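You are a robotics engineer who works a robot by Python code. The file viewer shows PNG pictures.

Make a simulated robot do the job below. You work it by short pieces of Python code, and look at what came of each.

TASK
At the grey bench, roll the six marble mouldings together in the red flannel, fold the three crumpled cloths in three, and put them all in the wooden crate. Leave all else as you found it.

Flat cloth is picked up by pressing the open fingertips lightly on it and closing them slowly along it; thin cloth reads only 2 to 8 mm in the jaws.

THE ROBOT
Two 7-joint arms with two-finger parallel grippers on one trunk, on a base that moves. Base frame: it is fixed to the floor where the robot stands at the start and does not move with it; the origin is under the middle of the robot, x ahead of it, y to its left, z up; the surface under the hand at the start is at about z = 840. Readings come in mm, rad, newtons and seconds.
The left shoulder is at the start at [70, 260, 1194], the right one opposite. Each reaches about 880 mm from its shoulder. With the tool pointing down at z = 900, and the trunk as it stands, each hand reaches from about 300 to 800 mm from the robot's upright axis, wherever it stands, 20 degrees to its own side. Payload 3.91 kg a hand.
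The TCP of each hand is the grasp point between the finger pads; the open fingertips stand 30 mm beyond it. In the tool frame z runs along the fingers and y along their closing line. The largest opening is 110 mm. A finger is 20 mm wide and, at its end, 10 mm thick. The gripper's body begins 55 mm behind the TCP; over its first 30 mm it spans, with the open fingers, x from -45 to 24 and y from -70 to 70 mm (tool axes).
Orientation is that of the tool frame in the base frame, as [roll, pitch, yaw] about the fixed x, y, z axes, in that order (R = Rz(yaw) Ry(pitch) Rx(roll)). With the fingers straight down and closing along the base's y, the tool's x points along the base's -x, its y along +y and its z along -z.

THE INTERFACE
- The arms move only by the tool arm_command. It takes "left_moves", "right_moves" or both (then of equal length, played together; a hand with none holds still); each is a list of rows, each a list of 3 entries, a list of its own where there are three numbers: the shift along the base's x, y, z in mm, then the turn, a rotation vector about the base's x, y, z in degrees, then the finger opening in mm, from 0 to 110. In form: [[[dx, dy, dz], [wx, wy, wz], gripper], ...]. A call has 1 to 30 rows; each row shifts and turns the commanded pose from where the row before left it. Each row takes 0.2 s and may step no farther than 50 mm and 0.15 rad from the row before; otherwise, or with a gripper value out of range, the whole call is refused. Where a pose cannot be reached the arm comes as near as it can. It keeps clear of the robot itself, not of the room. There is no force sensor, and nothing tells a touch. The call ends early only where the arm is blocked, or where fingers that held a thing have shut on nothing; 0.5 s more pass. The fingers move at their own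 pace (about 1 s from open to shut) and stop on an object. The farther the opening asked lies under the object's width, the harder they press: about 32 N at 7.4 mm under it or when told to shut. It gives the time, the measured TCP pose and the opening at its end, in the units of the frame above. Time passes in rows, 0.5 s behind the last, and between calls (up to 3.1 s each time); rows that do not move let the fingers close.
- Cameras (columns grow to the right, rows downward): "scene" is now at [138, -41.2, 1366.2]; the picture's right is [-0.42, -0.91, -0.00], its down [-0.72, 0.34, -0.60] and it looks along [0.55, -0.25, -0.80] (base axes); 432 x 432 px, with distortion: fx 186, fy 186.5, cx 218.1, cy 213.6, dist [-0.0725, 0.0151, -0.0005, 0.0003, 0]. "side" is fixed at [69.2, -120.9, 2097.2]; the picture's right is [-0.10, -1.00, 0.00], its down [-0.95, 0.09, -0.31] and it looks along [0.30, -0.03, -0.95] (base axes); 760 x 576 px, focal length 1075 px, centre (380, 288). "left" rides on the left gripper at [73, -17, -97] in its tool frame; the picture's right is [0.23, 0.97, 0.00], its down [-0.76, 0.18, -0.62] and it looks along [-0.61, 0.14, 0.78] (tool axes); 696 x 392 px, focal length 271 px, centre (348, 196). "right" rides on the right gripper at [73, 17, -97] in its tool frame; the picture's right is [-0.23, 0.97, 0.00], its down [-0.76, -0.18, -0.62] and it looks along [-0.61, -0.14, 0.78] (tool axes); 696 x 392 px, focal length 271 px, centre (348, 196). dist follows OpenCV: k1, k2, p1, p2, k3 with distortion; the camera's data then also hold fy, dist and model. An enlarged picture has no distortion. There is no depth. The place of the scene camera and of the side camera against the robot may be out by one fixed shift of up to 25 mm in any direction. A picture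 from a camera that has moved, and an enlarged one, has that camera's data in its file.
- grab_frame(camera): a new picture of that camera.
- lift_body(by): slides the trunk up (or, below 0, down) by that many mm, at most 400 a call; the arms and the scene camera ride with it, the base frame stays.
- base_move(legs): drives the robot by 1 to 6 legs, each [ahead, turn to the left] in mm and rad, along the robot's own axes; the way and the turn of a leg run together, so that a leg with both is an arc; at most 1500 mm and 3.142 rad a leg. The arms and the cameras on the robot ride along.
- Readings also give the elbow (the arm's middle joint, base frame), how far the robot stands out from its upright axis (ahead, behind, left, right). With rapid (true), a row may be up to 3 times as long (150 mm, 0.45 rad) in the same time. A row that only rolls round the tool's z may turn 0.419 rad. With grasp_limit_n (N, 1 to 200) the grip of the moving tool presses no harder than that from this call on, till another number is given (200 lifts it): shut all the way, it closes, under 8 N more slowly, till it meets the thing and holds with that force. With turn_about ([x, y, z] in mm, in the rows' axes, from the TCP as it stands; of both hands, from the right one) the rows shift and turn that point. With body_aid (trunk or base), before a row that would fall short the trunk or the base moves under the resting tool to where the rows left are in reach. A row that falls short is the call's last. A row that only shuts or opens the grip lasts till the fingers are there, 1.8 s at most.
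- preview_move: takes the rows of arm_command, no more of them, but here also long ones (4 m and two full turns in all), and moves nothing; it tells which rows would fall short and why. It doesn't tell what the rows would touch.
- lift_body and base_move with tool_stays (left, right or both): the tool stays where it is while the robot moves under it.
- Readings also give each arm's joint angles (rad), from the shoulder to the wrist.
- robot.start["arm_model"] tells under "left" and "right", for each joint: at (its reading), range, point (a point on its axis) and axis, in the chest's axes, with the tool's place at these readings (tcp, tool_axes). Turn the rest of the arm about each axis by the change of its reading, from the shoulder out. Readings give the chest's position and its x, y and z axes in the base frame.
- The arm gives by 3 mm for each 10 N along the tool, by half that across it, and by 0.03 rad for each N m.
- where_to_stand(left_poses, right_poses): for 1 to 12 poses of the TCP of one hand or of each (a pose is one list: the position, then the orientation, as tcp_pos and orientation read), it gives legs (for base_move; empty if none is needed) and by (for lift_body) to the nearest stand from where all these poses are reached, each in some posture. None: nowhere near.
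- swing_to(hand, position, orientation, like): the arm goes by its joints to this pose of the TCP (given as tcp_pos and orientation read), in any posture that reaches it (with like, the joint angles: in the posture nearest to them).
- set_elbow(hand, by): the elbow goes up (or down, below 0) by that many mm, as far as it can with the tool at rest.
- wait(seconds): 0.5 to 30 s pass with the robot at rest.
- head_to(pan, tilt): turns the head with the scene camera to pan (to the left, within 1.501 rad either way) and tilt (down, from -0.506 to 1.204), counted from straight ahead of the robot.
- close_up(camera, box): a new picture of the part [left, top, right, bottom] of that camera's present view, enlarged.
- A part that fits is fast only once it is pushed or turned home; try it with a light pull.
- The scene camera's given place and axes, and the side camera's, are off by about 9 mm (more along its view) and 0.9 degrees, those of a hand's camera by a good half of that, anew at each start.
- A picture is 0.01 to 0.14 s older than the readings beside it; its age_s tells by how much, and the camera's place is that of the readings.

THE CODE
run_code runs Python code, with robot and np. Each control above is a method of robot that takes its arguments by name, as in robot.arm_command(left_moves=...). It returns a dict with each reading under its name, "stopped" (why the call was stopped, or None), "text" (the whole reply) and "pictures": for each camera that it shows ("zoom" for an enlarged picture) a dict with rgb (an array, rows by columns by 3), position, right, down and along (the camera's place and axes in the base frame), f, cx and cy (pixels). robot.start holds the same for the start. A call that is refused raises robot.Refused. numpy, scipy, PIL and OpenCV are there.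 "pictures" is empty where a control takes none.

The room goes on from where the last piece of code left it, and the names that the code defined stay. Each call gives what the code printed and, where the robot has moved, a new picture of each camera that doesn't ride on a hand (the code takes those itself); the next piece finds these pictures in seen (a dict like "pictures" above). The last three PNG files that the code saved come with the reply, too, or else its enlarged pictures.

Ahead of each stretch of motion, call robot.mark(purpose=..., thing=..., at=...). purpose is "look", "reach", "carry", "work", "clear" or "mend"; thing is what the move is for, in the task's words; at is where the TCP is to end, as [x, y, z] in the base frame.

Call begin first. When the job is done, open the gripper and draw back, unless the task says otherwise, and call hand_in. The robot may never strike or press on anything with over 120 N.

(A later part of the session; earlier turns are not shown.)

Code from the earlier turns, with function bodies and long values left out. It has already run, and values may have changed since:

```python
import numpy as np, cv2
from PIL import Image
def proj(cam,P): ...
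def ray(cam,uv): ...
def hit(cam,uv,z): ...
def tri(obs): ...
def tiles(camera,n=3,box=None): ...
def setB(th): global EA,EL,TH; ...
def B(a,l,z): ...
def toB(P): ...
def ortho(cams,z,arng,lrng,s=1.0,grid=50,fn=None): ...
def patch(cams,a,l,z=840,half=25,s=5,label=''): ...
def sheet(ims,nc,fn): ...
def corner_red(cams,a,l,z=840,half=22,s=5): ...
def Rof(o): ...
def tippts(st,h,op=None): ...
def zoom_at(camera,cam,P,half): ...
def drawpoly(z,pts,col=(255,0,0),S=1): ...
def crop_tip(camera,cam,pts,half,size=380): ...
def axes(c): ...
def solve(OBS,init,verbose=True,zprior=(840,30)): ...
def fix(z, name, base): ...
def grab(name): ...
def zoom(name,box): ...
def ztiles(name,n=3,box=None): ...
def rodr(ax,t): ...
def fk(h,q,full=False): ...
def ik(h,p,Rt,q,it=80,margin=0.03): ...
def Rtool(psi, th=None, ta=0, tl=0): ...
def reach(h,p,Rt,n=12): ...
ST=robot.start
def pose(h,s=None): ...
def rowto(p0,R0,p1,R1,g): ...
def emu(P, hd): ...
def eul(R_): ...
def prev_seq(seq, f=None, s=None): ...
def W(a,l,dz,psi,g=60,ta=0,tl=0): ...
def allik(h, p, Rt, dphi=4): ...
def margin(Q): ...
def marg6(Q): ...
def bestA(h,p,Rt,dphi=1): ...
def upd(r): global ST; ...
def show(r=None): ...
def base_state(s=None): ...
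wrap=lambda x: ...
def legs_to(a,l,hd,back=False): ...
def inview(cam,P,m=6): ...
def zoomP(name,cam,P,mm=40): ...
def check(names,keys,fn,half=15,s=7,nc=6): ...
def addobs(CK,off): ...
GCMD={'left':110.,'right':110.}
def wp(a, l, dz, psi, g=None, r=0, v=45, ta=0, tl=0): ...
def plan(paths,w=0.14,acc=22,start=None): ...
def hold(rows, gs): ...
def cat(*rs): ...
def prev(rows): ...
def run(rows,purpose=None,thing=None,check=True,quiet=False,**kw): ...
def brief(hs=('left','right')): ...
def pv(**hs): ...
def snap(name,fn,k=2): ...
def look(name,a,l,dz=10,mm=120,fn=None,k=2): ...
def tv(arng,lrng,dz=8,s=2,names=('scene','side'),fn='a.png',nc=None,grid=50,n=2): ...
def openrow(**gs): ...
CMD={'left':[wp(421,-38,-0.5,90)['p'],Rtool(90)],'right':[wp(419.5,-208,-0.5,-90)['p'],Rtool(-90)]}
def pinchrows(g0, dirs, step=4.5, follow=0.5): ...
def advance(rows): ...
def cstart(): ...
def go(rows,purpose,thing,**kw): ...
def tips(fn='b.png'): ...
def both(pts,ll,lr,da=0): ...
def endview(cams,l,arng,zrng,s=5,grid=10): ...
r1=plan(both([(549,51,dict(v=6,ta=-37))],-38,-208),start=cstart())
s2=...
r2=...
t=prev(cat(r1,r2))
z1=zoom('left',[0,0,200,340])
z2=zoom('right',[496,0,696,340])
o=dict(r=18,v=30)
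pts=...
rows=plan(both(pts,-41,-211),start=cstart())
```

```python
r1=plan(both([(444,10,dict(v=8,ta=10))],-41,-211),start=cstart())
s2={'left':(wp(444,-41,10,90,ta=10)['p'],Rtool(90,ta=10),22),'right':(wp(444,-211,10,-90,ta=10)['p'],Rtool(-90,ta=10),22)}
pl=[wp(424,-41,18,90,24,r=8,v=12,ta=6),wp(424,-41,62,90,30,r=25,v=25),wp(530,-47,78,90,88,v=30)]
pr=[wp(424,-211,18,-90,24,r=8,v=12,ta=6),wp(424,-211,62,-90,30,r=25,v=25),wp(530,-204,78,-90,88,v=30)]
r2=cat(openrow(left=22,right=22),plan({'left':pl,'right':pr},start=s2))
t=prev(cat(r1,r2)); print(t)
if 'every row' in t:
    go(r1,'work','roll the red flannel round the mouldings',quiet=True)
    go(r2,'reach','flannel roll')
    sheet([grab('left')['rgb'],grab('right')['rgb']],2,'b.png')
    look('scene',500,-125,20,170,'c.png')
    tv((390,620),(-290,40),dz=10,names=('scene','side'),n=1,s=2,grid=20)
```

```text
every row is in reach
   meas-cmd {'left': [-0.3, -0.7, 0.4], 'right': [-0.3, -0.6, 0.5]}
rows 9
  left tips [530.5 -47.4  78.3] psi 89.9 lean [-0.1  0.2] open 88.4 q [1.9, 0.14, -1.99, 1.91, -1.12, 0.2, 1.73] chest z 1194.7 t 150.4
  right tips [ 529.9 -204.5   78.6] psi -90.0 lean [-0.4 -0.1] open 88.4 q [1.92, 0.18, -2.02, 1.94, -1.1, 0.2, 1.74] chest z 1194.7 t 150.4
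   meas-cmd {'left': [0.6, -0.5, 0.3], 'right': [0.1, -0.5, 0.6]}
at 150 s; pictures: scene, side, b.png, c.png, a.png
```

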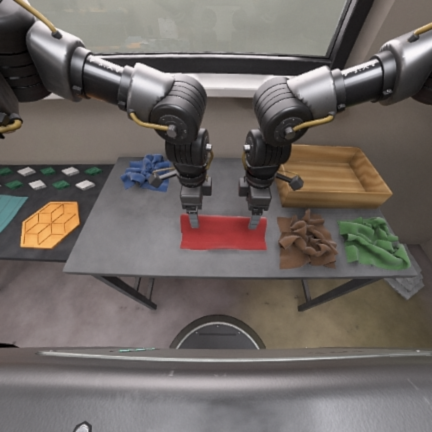

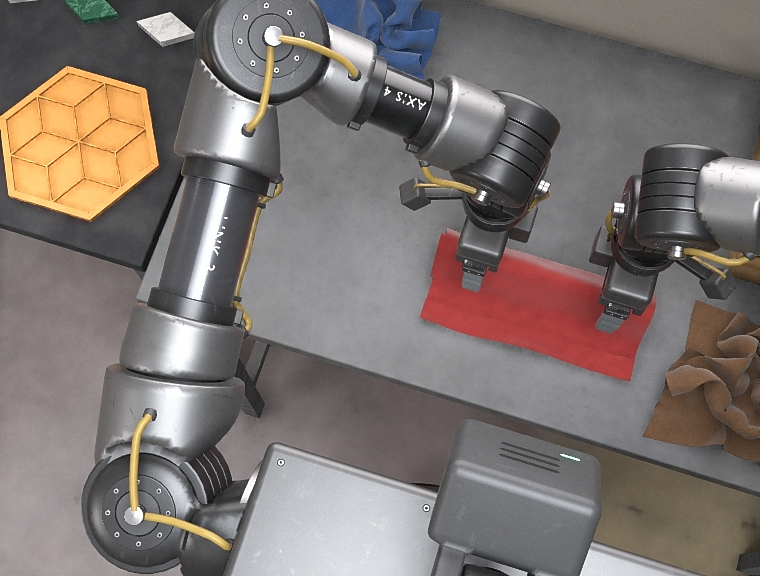

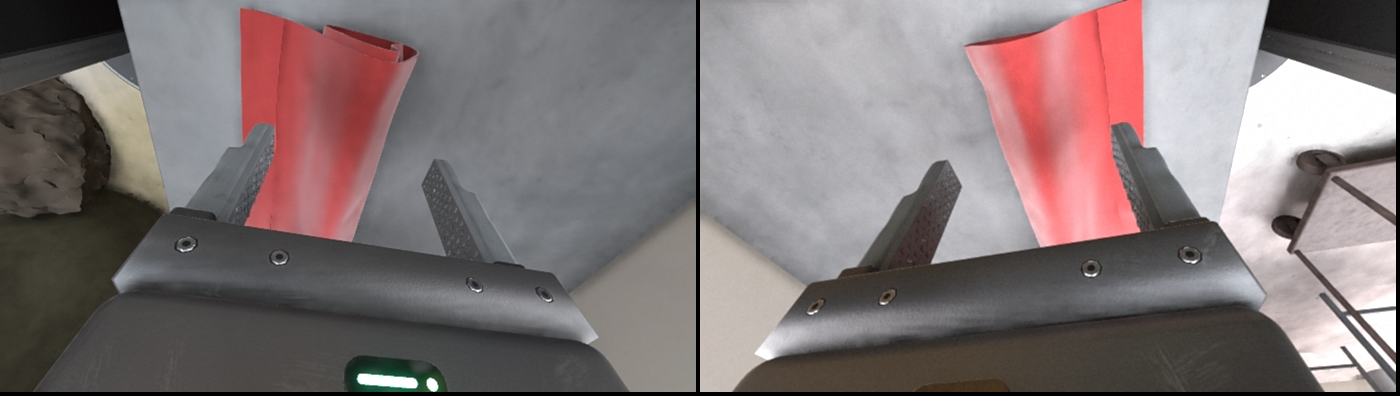

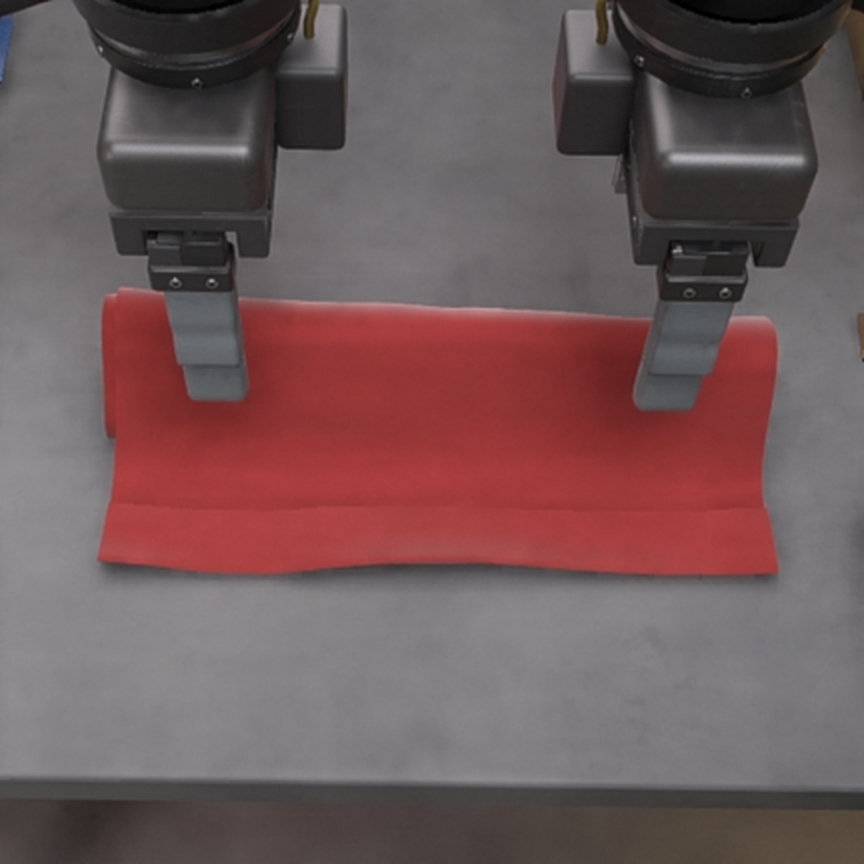

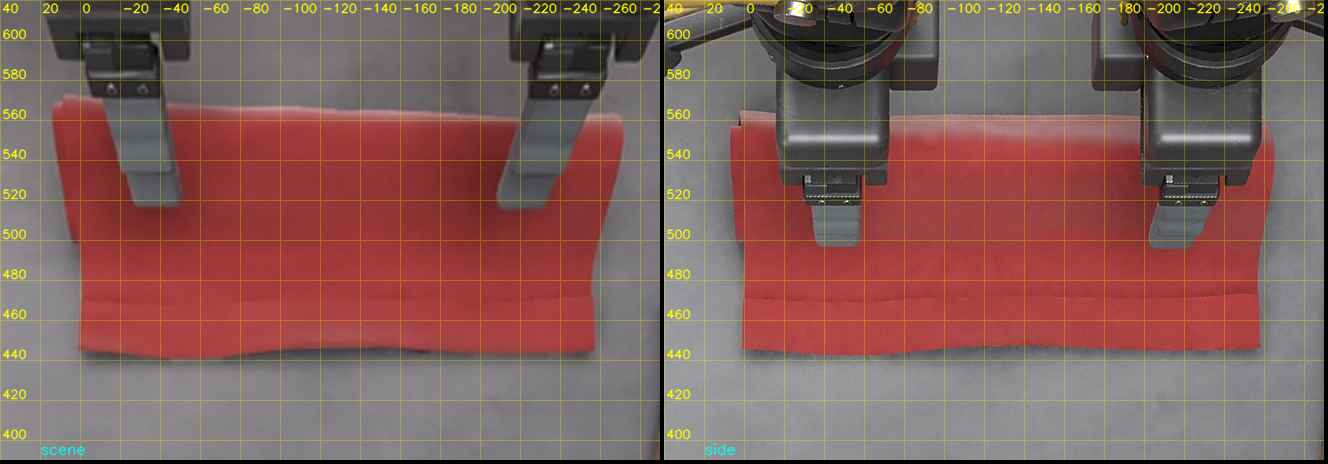

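```python
rows=plan(both([(529.5,5.5,dict(v=20))],-47,-204),start=cstart())
rows=hold(rows,[78,68,58,48,30])
go(rows,'reach','flannel roll',grasp_limit_n=25)
snap('left','a.png'); snap('right','b.png'); look('scene',520,-125,20,170,'c.png')
print('leg foot',toB(hit(seen['scene'] if 'raw' in seen['scene'] else fix(seen['scene'],'scene',seen['scene']),[(301,308),(155,307),(375,280)],0)))
```

```text
rows 10
  left tips [529.9 -47.6   5.6] psi 89.7 lean [-0.1  0.2] open 50.0 q [1.77, 0.11, -2.08, 1.85, -1.06, 0.06, 1.69] chest z 1193.1 t 154.4
  right tips [ 529.9 -204.8    5.2] psi -90.1 lean [-0.1 -0.1] open 50.0 q [1.78, 0.15, -2.09, 1.89, -1.04, 0.05, 1.7] chest z 1193.1 t 154.4
   meas-cmd {'left': [0.4, -0.7, 0.1], 'right': [0.4, -0.8, -0.3]}
leg foot [[  410.58995455  -684.0771881      0.        ]
 [  406.353461     299.9398203      0.        ]
 [  592.45347915 -1304.44956752     0.        ]]
at 154 s; pictures: scene, side, a.png, b.png, c.png
```

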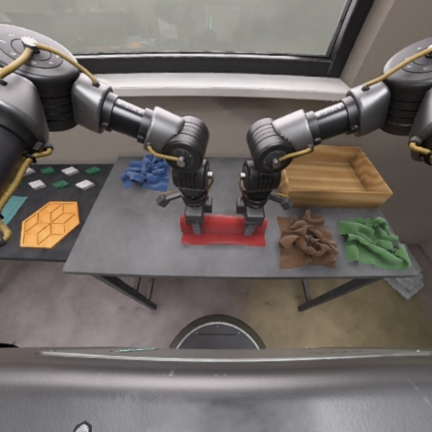

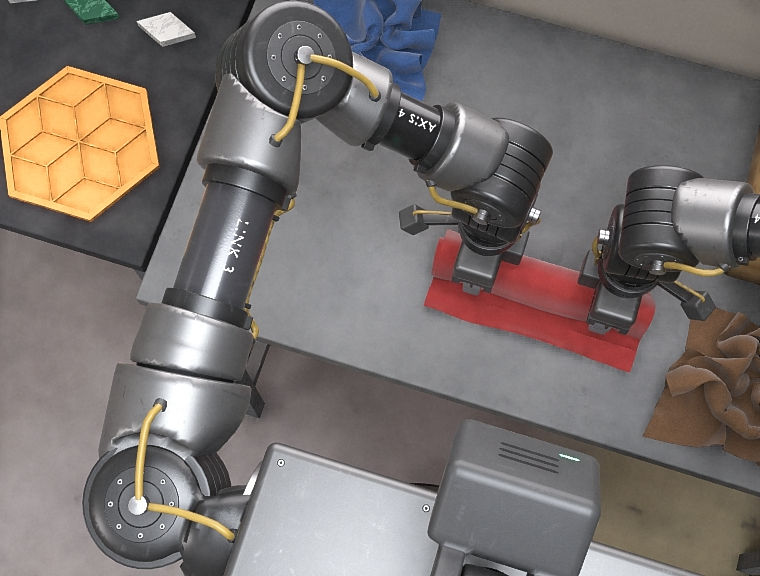

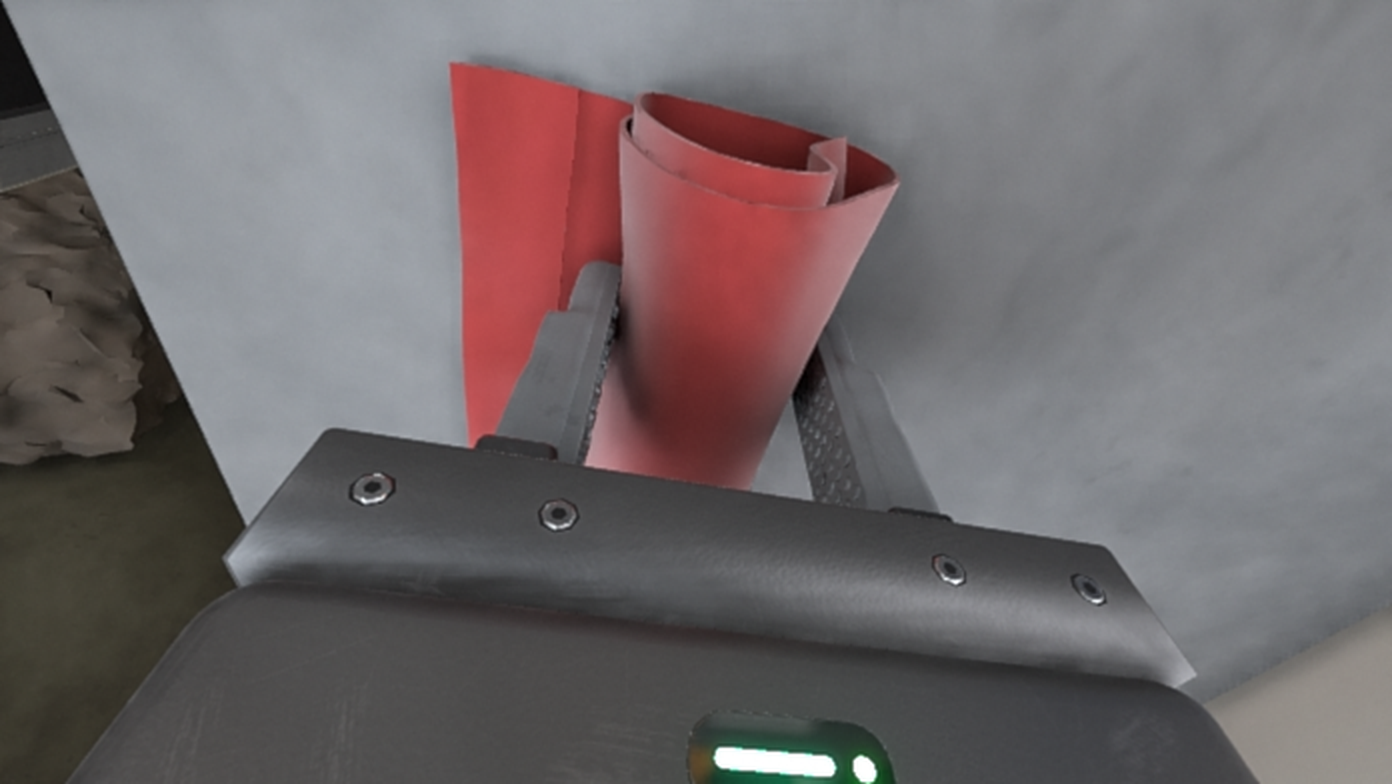

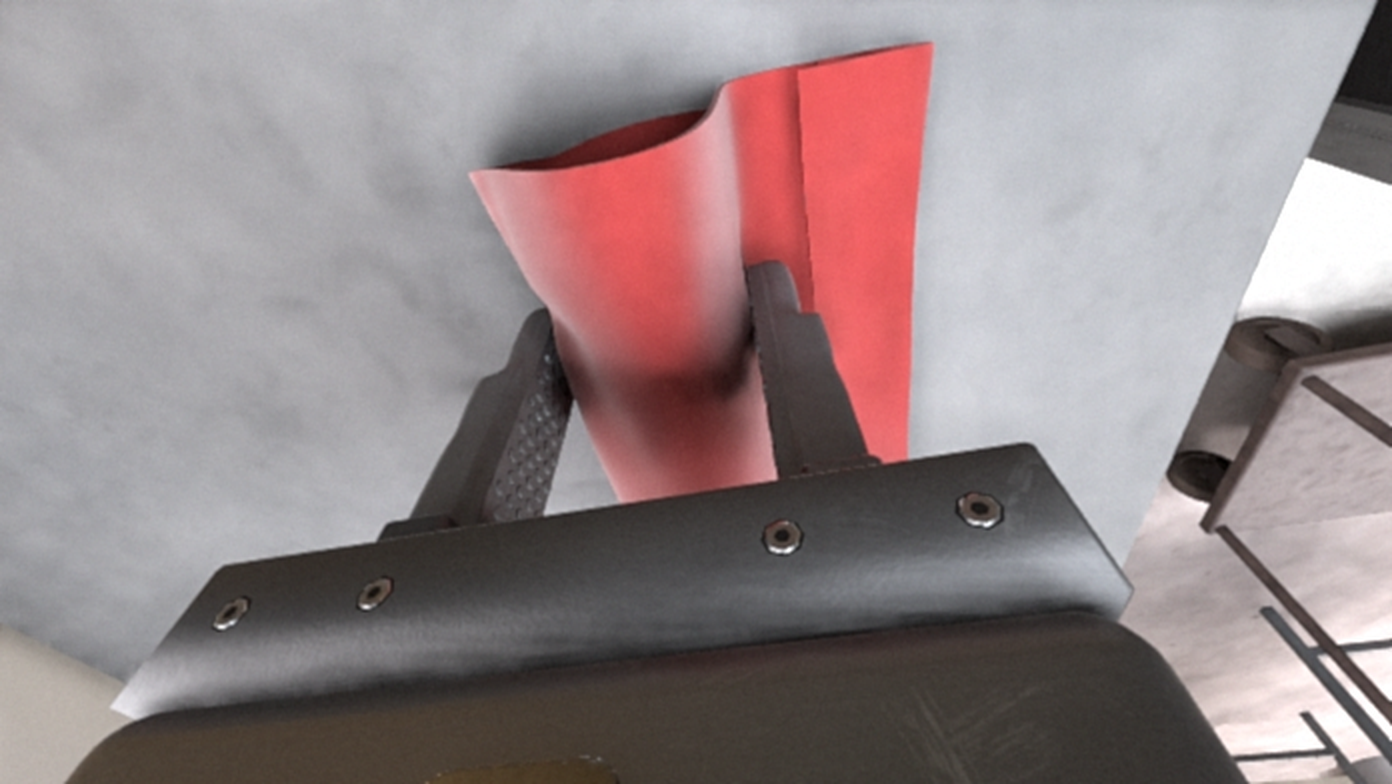

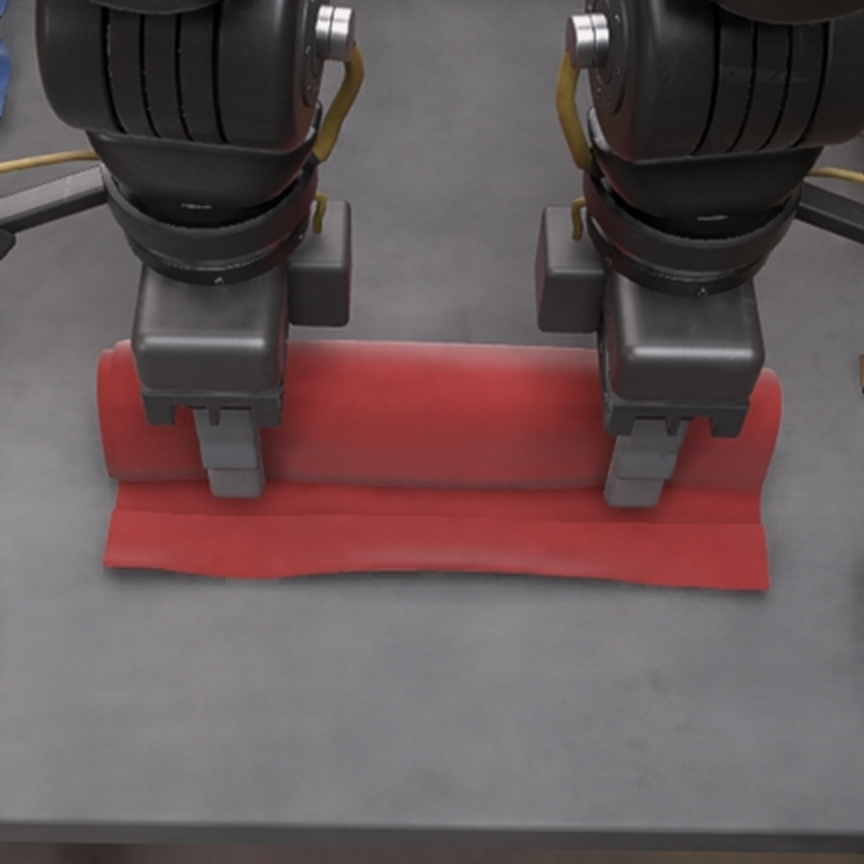

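```python
go(both([(533,45,dict(v=14,r=25)),(600,95,dict(v=25))],-47,-204),'carry','flannel roll')
snap('left','a.png'); snap('right','b.png'); look('scene',600,-125,80,170,'c.png')
```

```text
left B [555.6 -48.4 930.7] psi 90.2 lean [0.  0.2] open 30.3 q [1.869, 0.127, -2.018, 1.798, -1.114, 0.201, 1.644]
right B [ 555.5 -204.4  930.4] psi -90.0 lean [-0.3  0.1] open 30.3 q [1.881, 0.173, -2.039, 1.838, -1.094, 0.194, 1.648]
t 155.6 stopped stopped in row 5 (left hand): the held thing left the tool; the commanded pose is now the measured one base [19.0, -143.7, -0.403] chest [16.0, -139.8, 1193.0]
Traceback (most recent call last):
  File "code43", line 2, in <module>
    go(both([(533,45,dict(v=14,r=25)),(600,95,dict(v=25))],-47,-204),'carry','flannel roll')
    ~~^^^^^^^^^^^^^^^^^^^^^^^^^^^^^^^^^^^^^^^^^^^^^^^^^^^^^^^^^^^^^^^^^^^^^^^^^^^^^^^^^^^^^^
  File "code34", line 19, in go
    r=run(rows,purpose,thing,**kw); advance(rows)
  File "code18", line 77, in run
    if r['stopped']: show(); raise RuntimeError('stopped: '+str(r['stopped']))
                             ^^^^^^^^^^^^^^^^^^^^^^^^^^^^^^^^^^^^^^^^^^^^^^^^^
RuntimeError: stopped: stopped in row 5 (left hand): the held thing left the tool; the commanded pose is now the measured one
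at 156 s; pictures: scene, side
```

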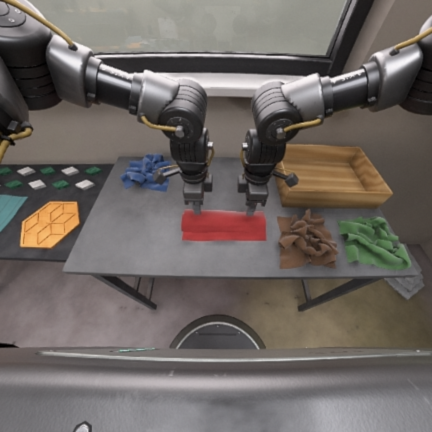

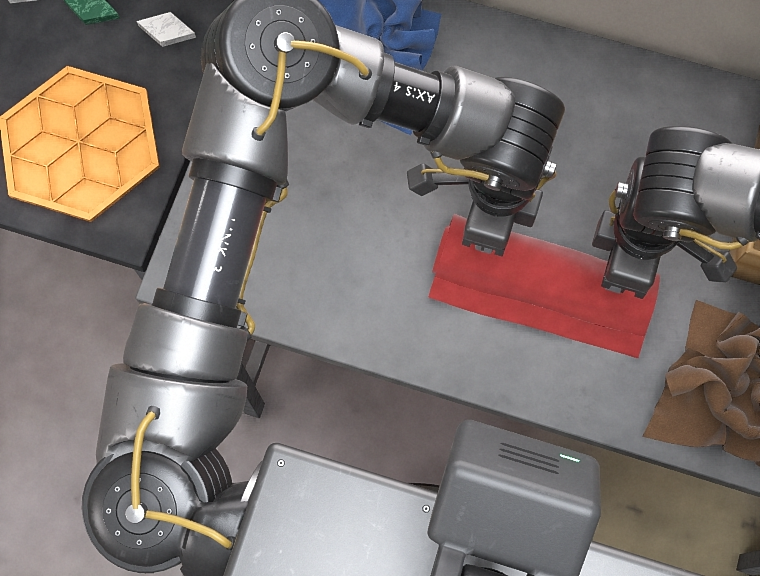

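```python
def sync():
    for h in ('left','right'): CMD[h]=list(pose(h))
sync(); GCMD.update(left=30,right=30)
print(ST['text'])
sheet([zoom('left',[200,0,520,240])['rgb'],zoom('right',[180,0,500,240])['rgb']],2,'b.png')
look('scene',540,-125,20,170,'c.png')
tv((430,640),(-290,40),dz=10,names=('scene','side','left','right'),n=1,s=2,grid=20,nc=2)
```

```text
time_s: 155.6
left_tcp_pos: [489.7, -266.8, 930.7]
left_orientation: [-3.142, -0.004, 1.162]
left_opening: 30.3
left_joint angles: [1.869, 0.127, -2.018, 1.798, -1.114, 0.201, 1.644]
left_elbow: [527.0, -52.0, 1292.0]
right_tcp_pos: [427.2, -409.7, 930.4]
right_orientation: [3.136, 0.002, -1.983]
right_opening: 30.3
right_joint angles: [1.881, 0.173, -2.039, 1.838, -1.094, 0.194, 1.648]
right_elbow: [299.0, -584.0, 1295.0]
left joints allow a turn about the tool's z of: [4.712, -1.396]
right joints allow a turn about the tool's z of: [1.396, -4.712]
trunk travel left (down, up): [-703.0, 237.0]
robot x, y, heading: [19.0, -143.7, -0.403]
stands out: [540.0, 280.0, 350.0, 370.0]
chest position: [16.0, -139.8, 1193.0]
chest axes: [[0.9201, -0.3916, 0.0001], [0.3916, 0.9201, 0.0001], [-0.0001, 0.0, 1.0]]
head pan, tilt: [0.0, 0.948]
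stopped in row 5 (left hand): the held thing left the tool; the commanded pose is now the measured one
at 156 s; pictures: b.png, c.png, a.png
```

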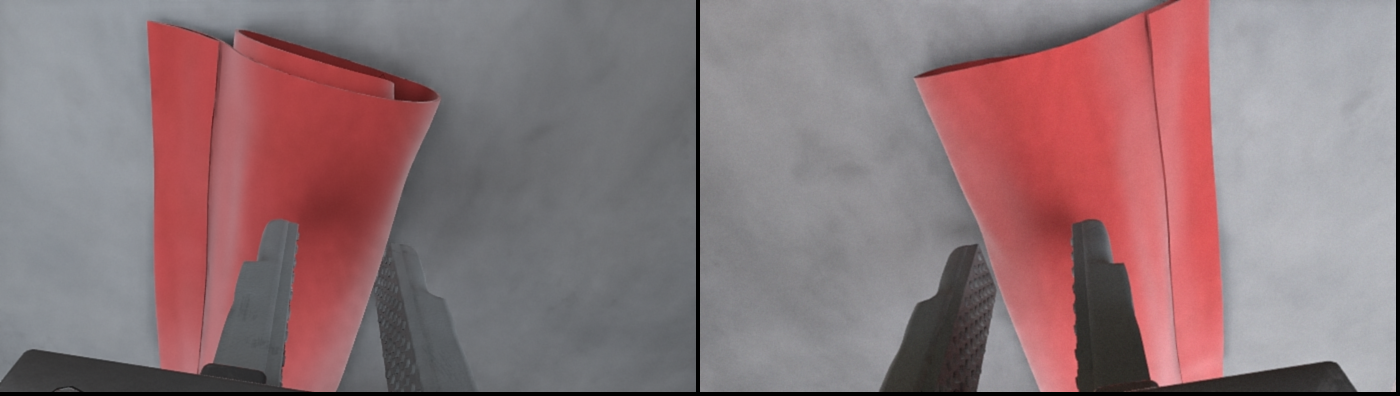

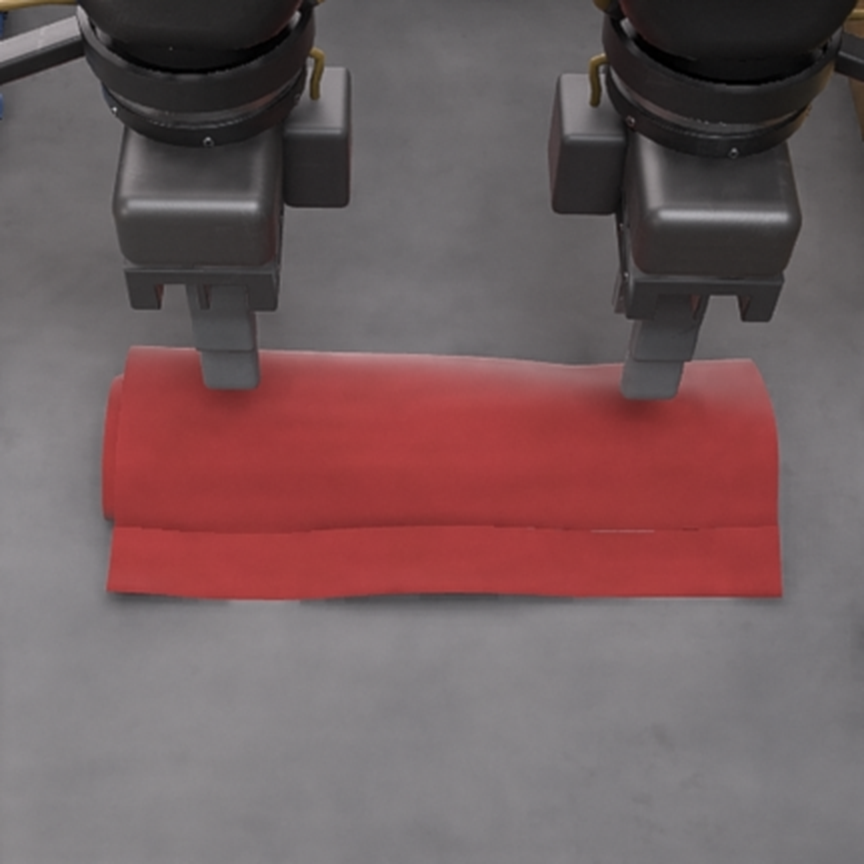

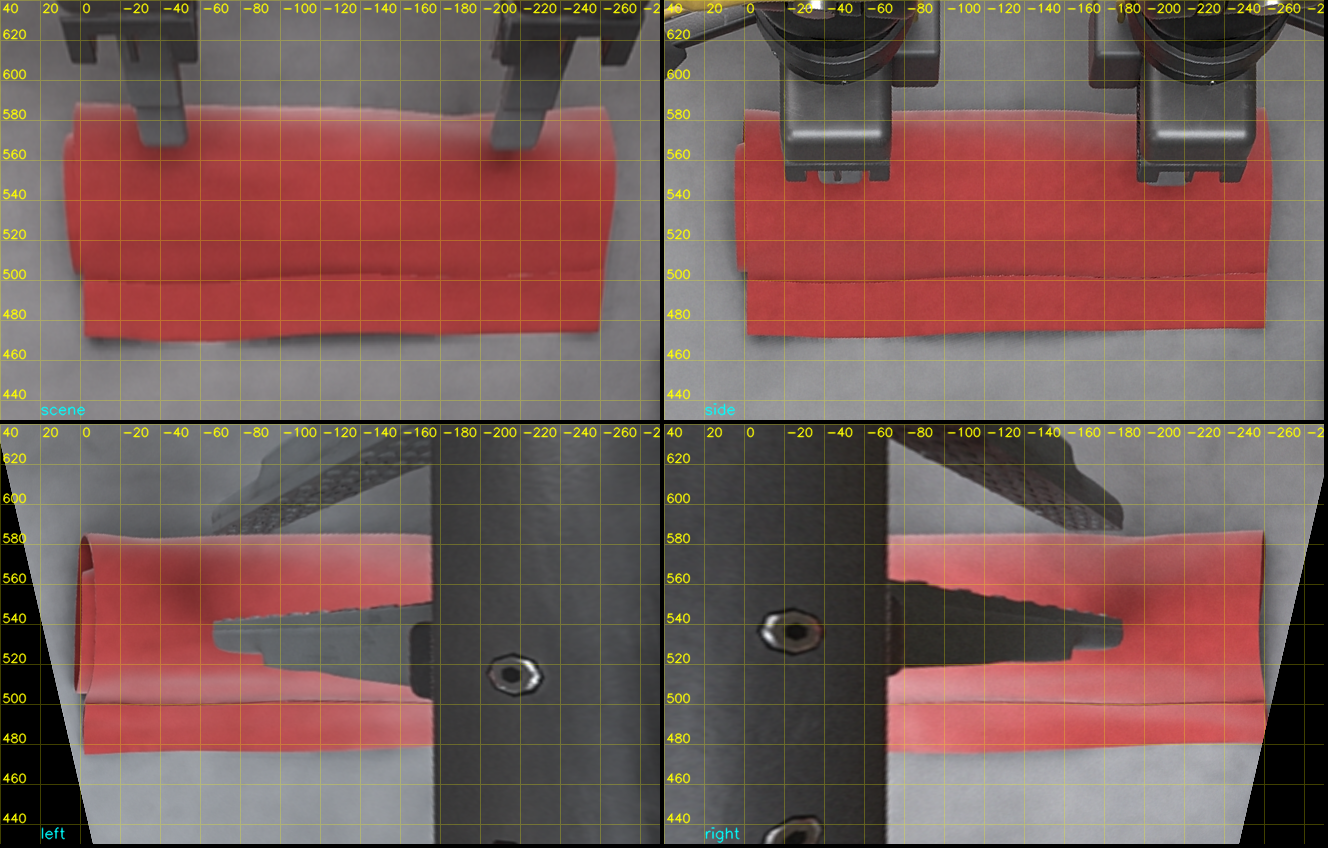

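```python
rows=plan(both([(543,52,dict(g=104,v=12,r=8)),(543,3.4,dict(g=104,v=16,ta=-1.5))],-47,-204),start=cstart())
rows=hold(rows,[94,86,78,70,62,54,46,38,10])
go(rows,'mend','flannel roll',grasp_limit_n=35)
sheet([zoom('left',[200,0,520,240])['rgb'],zoom('right',[180,0,500,240])['rgb']],2,'b.png')
look('scene',540,-125,20,170,'c.png')
tv((430,640),(-290,40),dz=10,names=('side','left','right'),n=1,s=2,grid=20,nc=2)
```

```text
rows 16
  left tips [543.  -47.2   3.1] psi 89.9 lean [-1.4  0.1] open 51.3 q [1.75, 0.12, -2.06, 1.78, -1.08, 0.11, 1.62] chest z 1193.0 t 160.8
  right tips [ 543.1 -203.7    3.5] psi -90.1 lean [-1.3  0.1] open 51.7 q [1.76, 0.16, -2.08, 1.82, -1.06, 0.09, 1.64] chest z 1193.0 t 160.8
   meas-cmd {'left': [-0.1, -0.3, -0.3], 'right': [-0.0, 0.2, 0.1]}
at 161 s; pictures: scene, side, b.png, c.png, a.png
```

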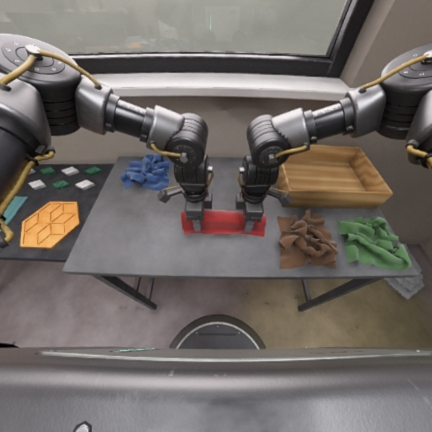

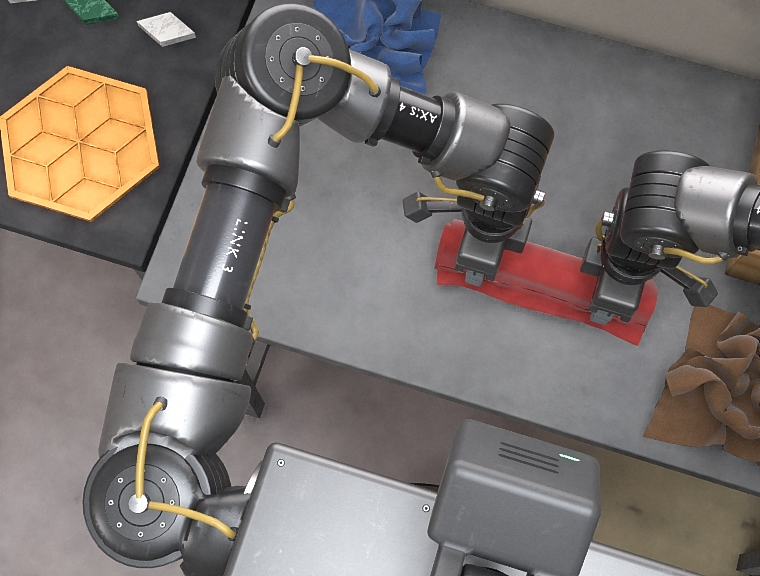

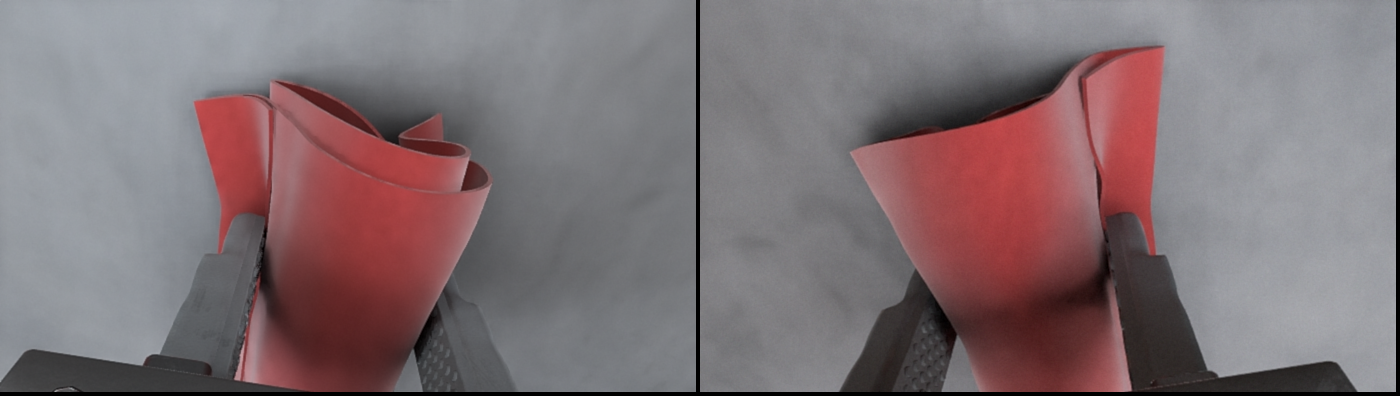

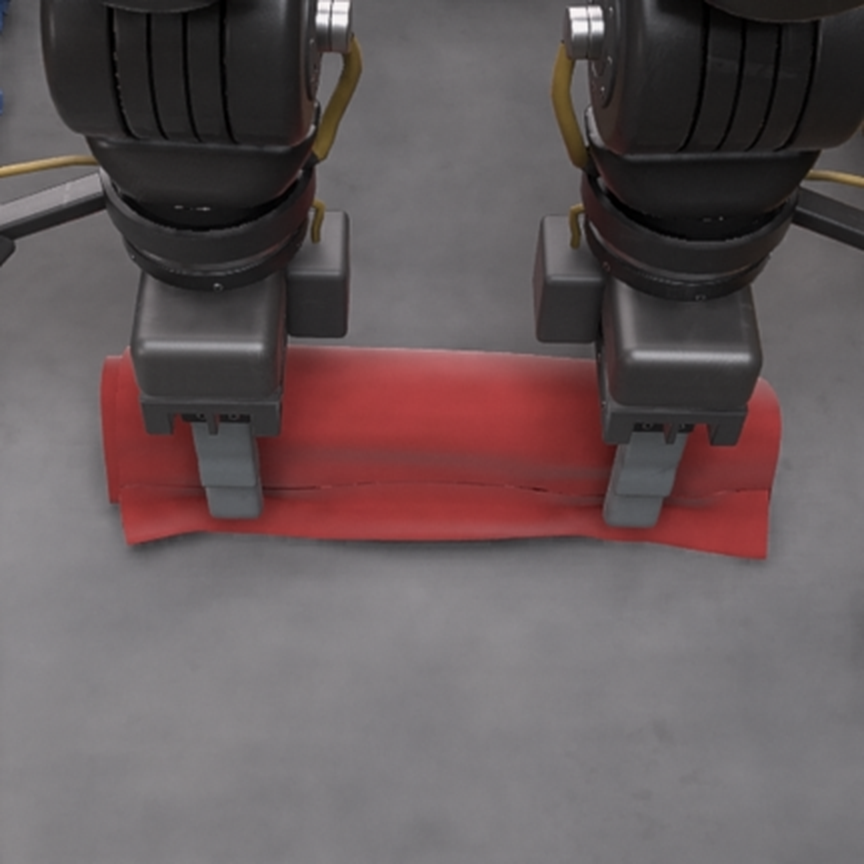

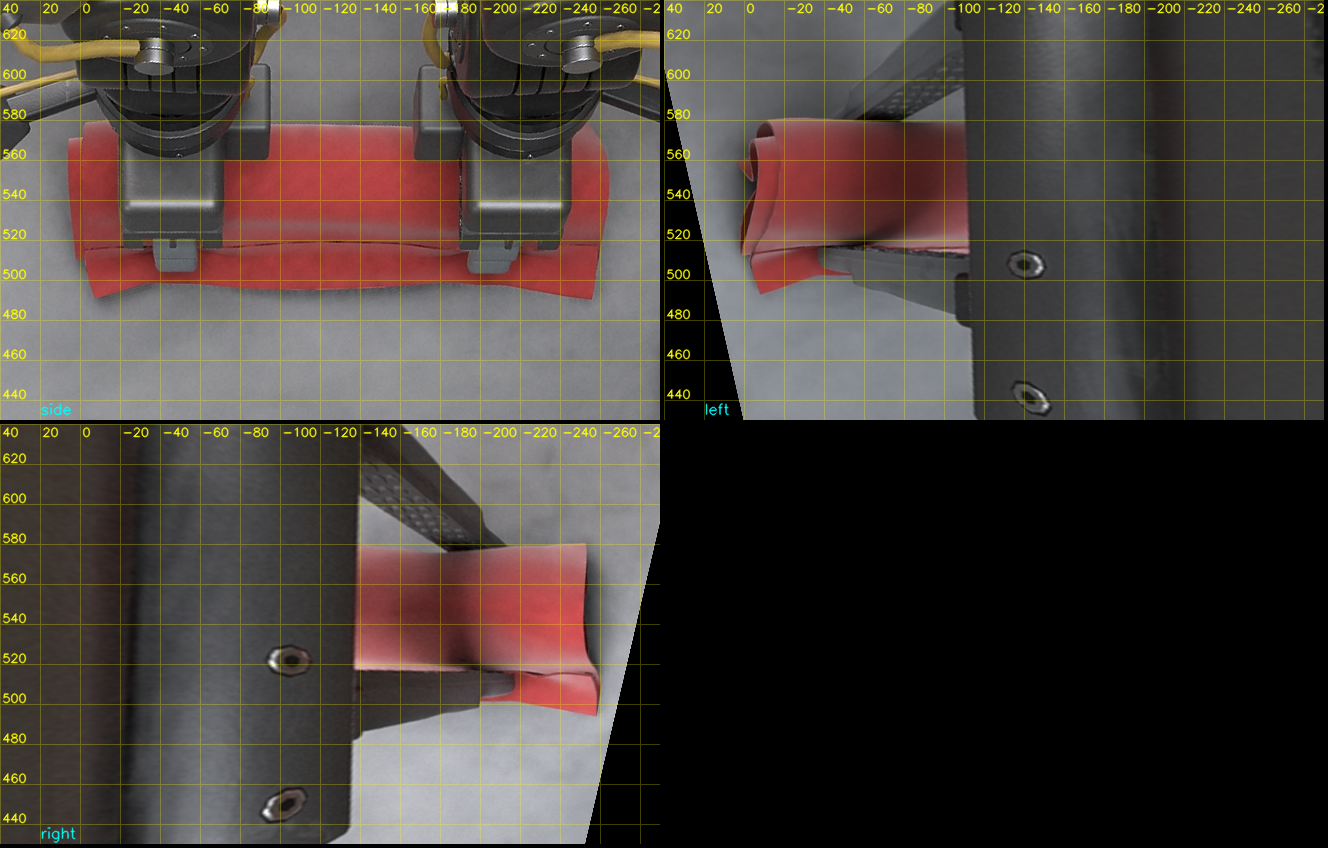

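```python
def big(z,k=2,gam=1.0):
    im=z['rgb']
    if gam!=1: im=(255*(im/255.)**gam).astype(np.uint8)
    return cv2.resize(im,None,fx=k,fy=k,interpolation=cv2.INTER_CUBIC)
Image.fromarray(big(zoom('left',[270,30,450,150]),2,0.7)).save('a.png')
Image.fromarray(big(zoom('right',[240,10,450,140]),2,0.8)).save('b.png')
sheet([big(look('scene',545,0,20,50),1.5),big(look('scene',545,-250,20,50),1.5)],2,'c.png')
```

```text
at 161 s; pictures: a.png, b.png, c.png
```

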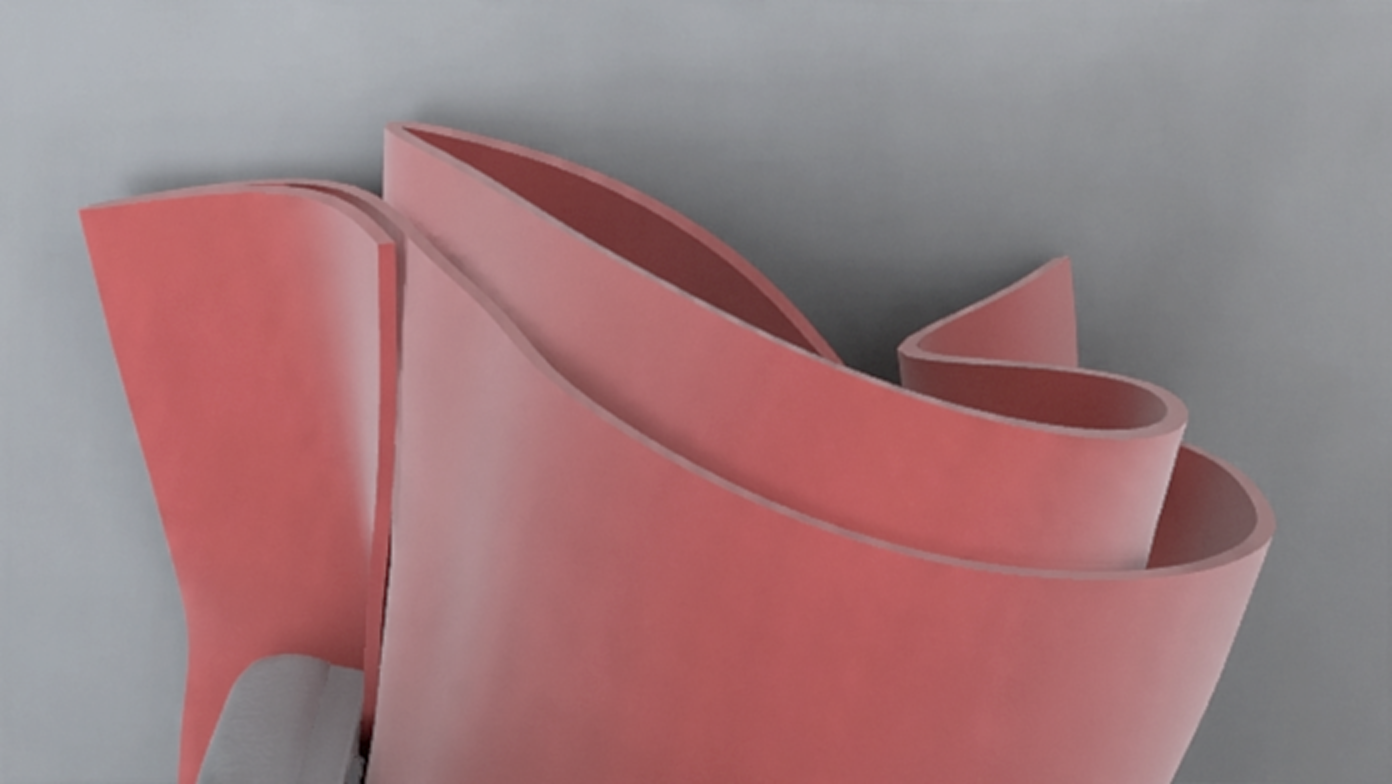

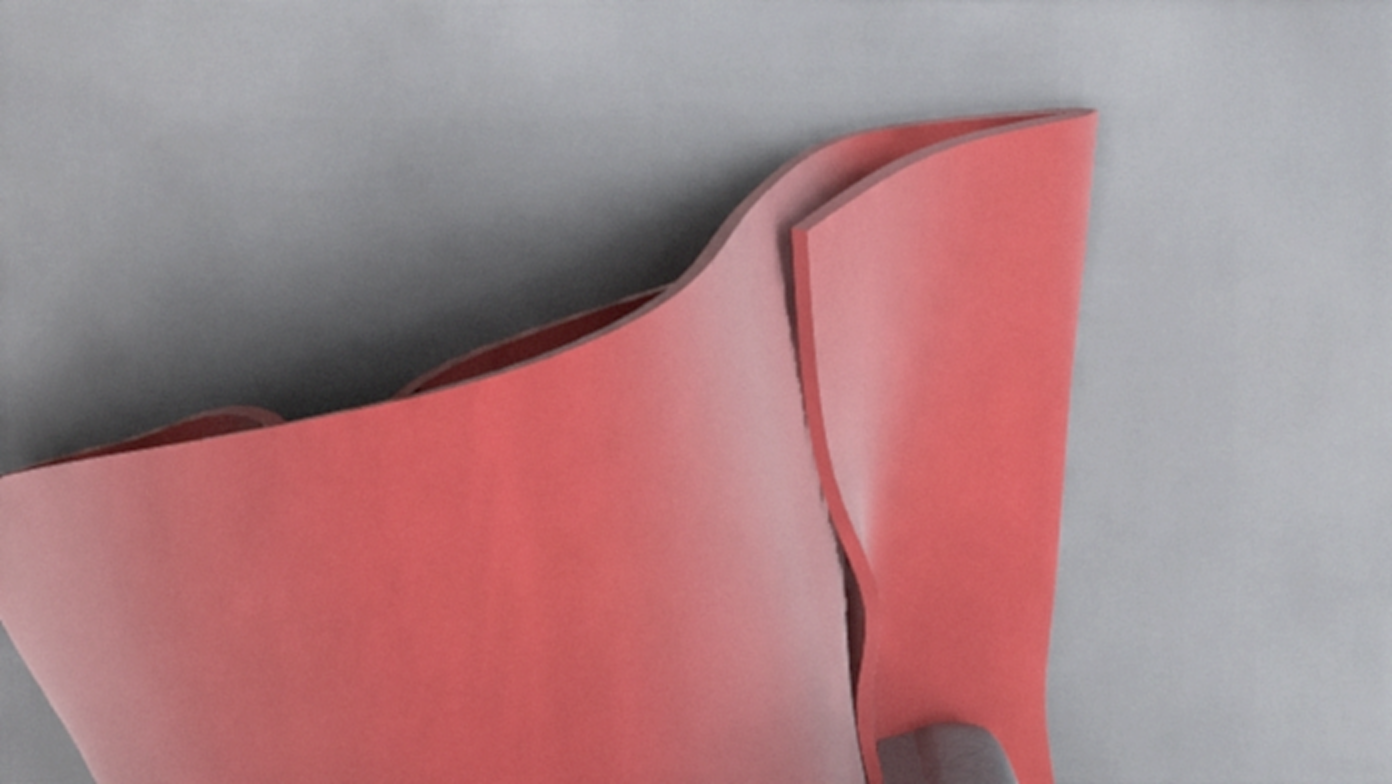

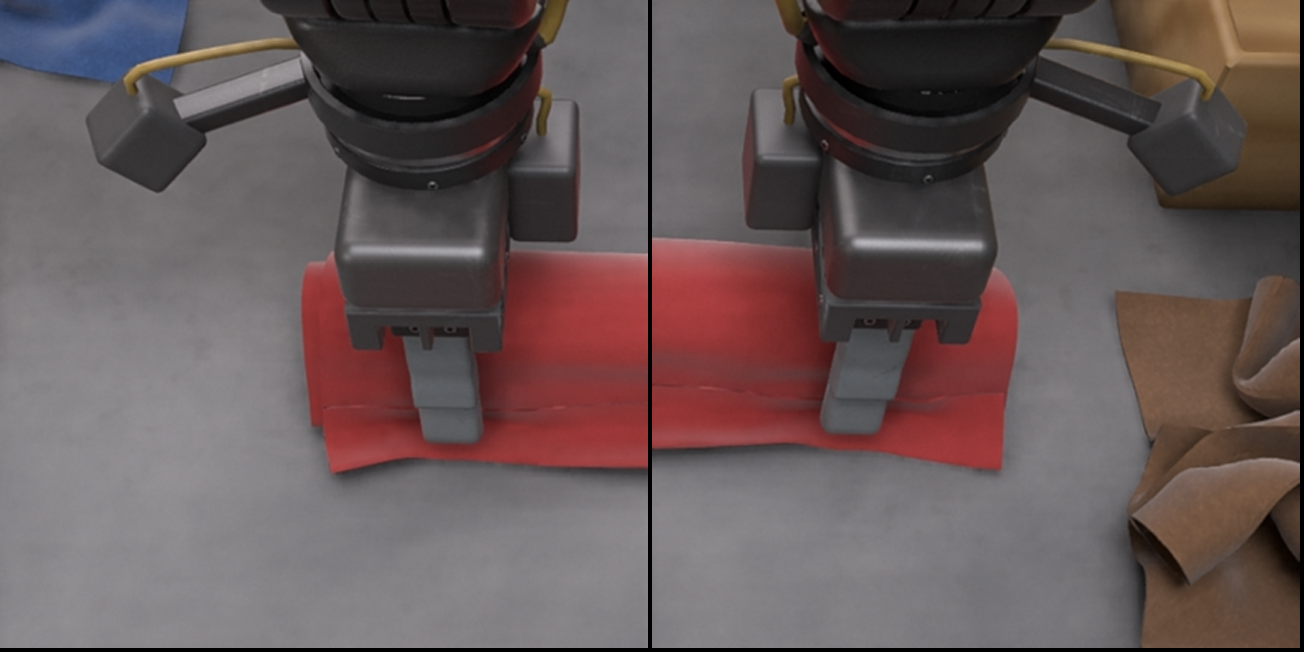

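```python
def relrows(hs,lst):
    # lst of (da,dl,dz,dta,g) in bench axes
    return {h:[[[float(x) for x in B(a,l,z)],[float(x) for x in -dta*EL],float(g)] for a,l,z,dta,g in lst] for h in hs}
rows=relrows(('left','right'),[(-1.5,0,-1.3,1.5,54),(-4,0,0,0,62),(-4,0,0,0,70),(-4,0,0,0,78),(-4,0,0,0,86)])
go(rows,'mend','tail of the red flannel',check=False)
def ends(fn='b.png',gam=0.8): sheet([big(zoom('left',[190,0,520,210]),1,gam),big(zoom('right',[170,0,500,210]),1,gam)],2,fn)
ends(); look('scene',530,-125,20,170,'c.png')
```

```text
rows 5
  left tips [527.1 -47.    3.2] psi 89.9 lean [-0.1  0. ] open 86.0 q [1.74, 0.12, -2.05, 1.86, -1.09, 0.04, 1.69] chest z 1194.7 t 162.3
  right tips [ 527.2 -203.7    3.5] psi -90.1 lean [-0.2  0.2] open 85.3 q [1.76, 0.16, -2.08, 1.89, -1.05, 0.04, 1.71] chest z 1194.7 t 162.3
   meas-cmd {'left': [0.9, 0.0, 1.1], 'right': [1.0, 0.3, 1.4]}
at 162 s; pictures: scene, side, b.png, c.png
```

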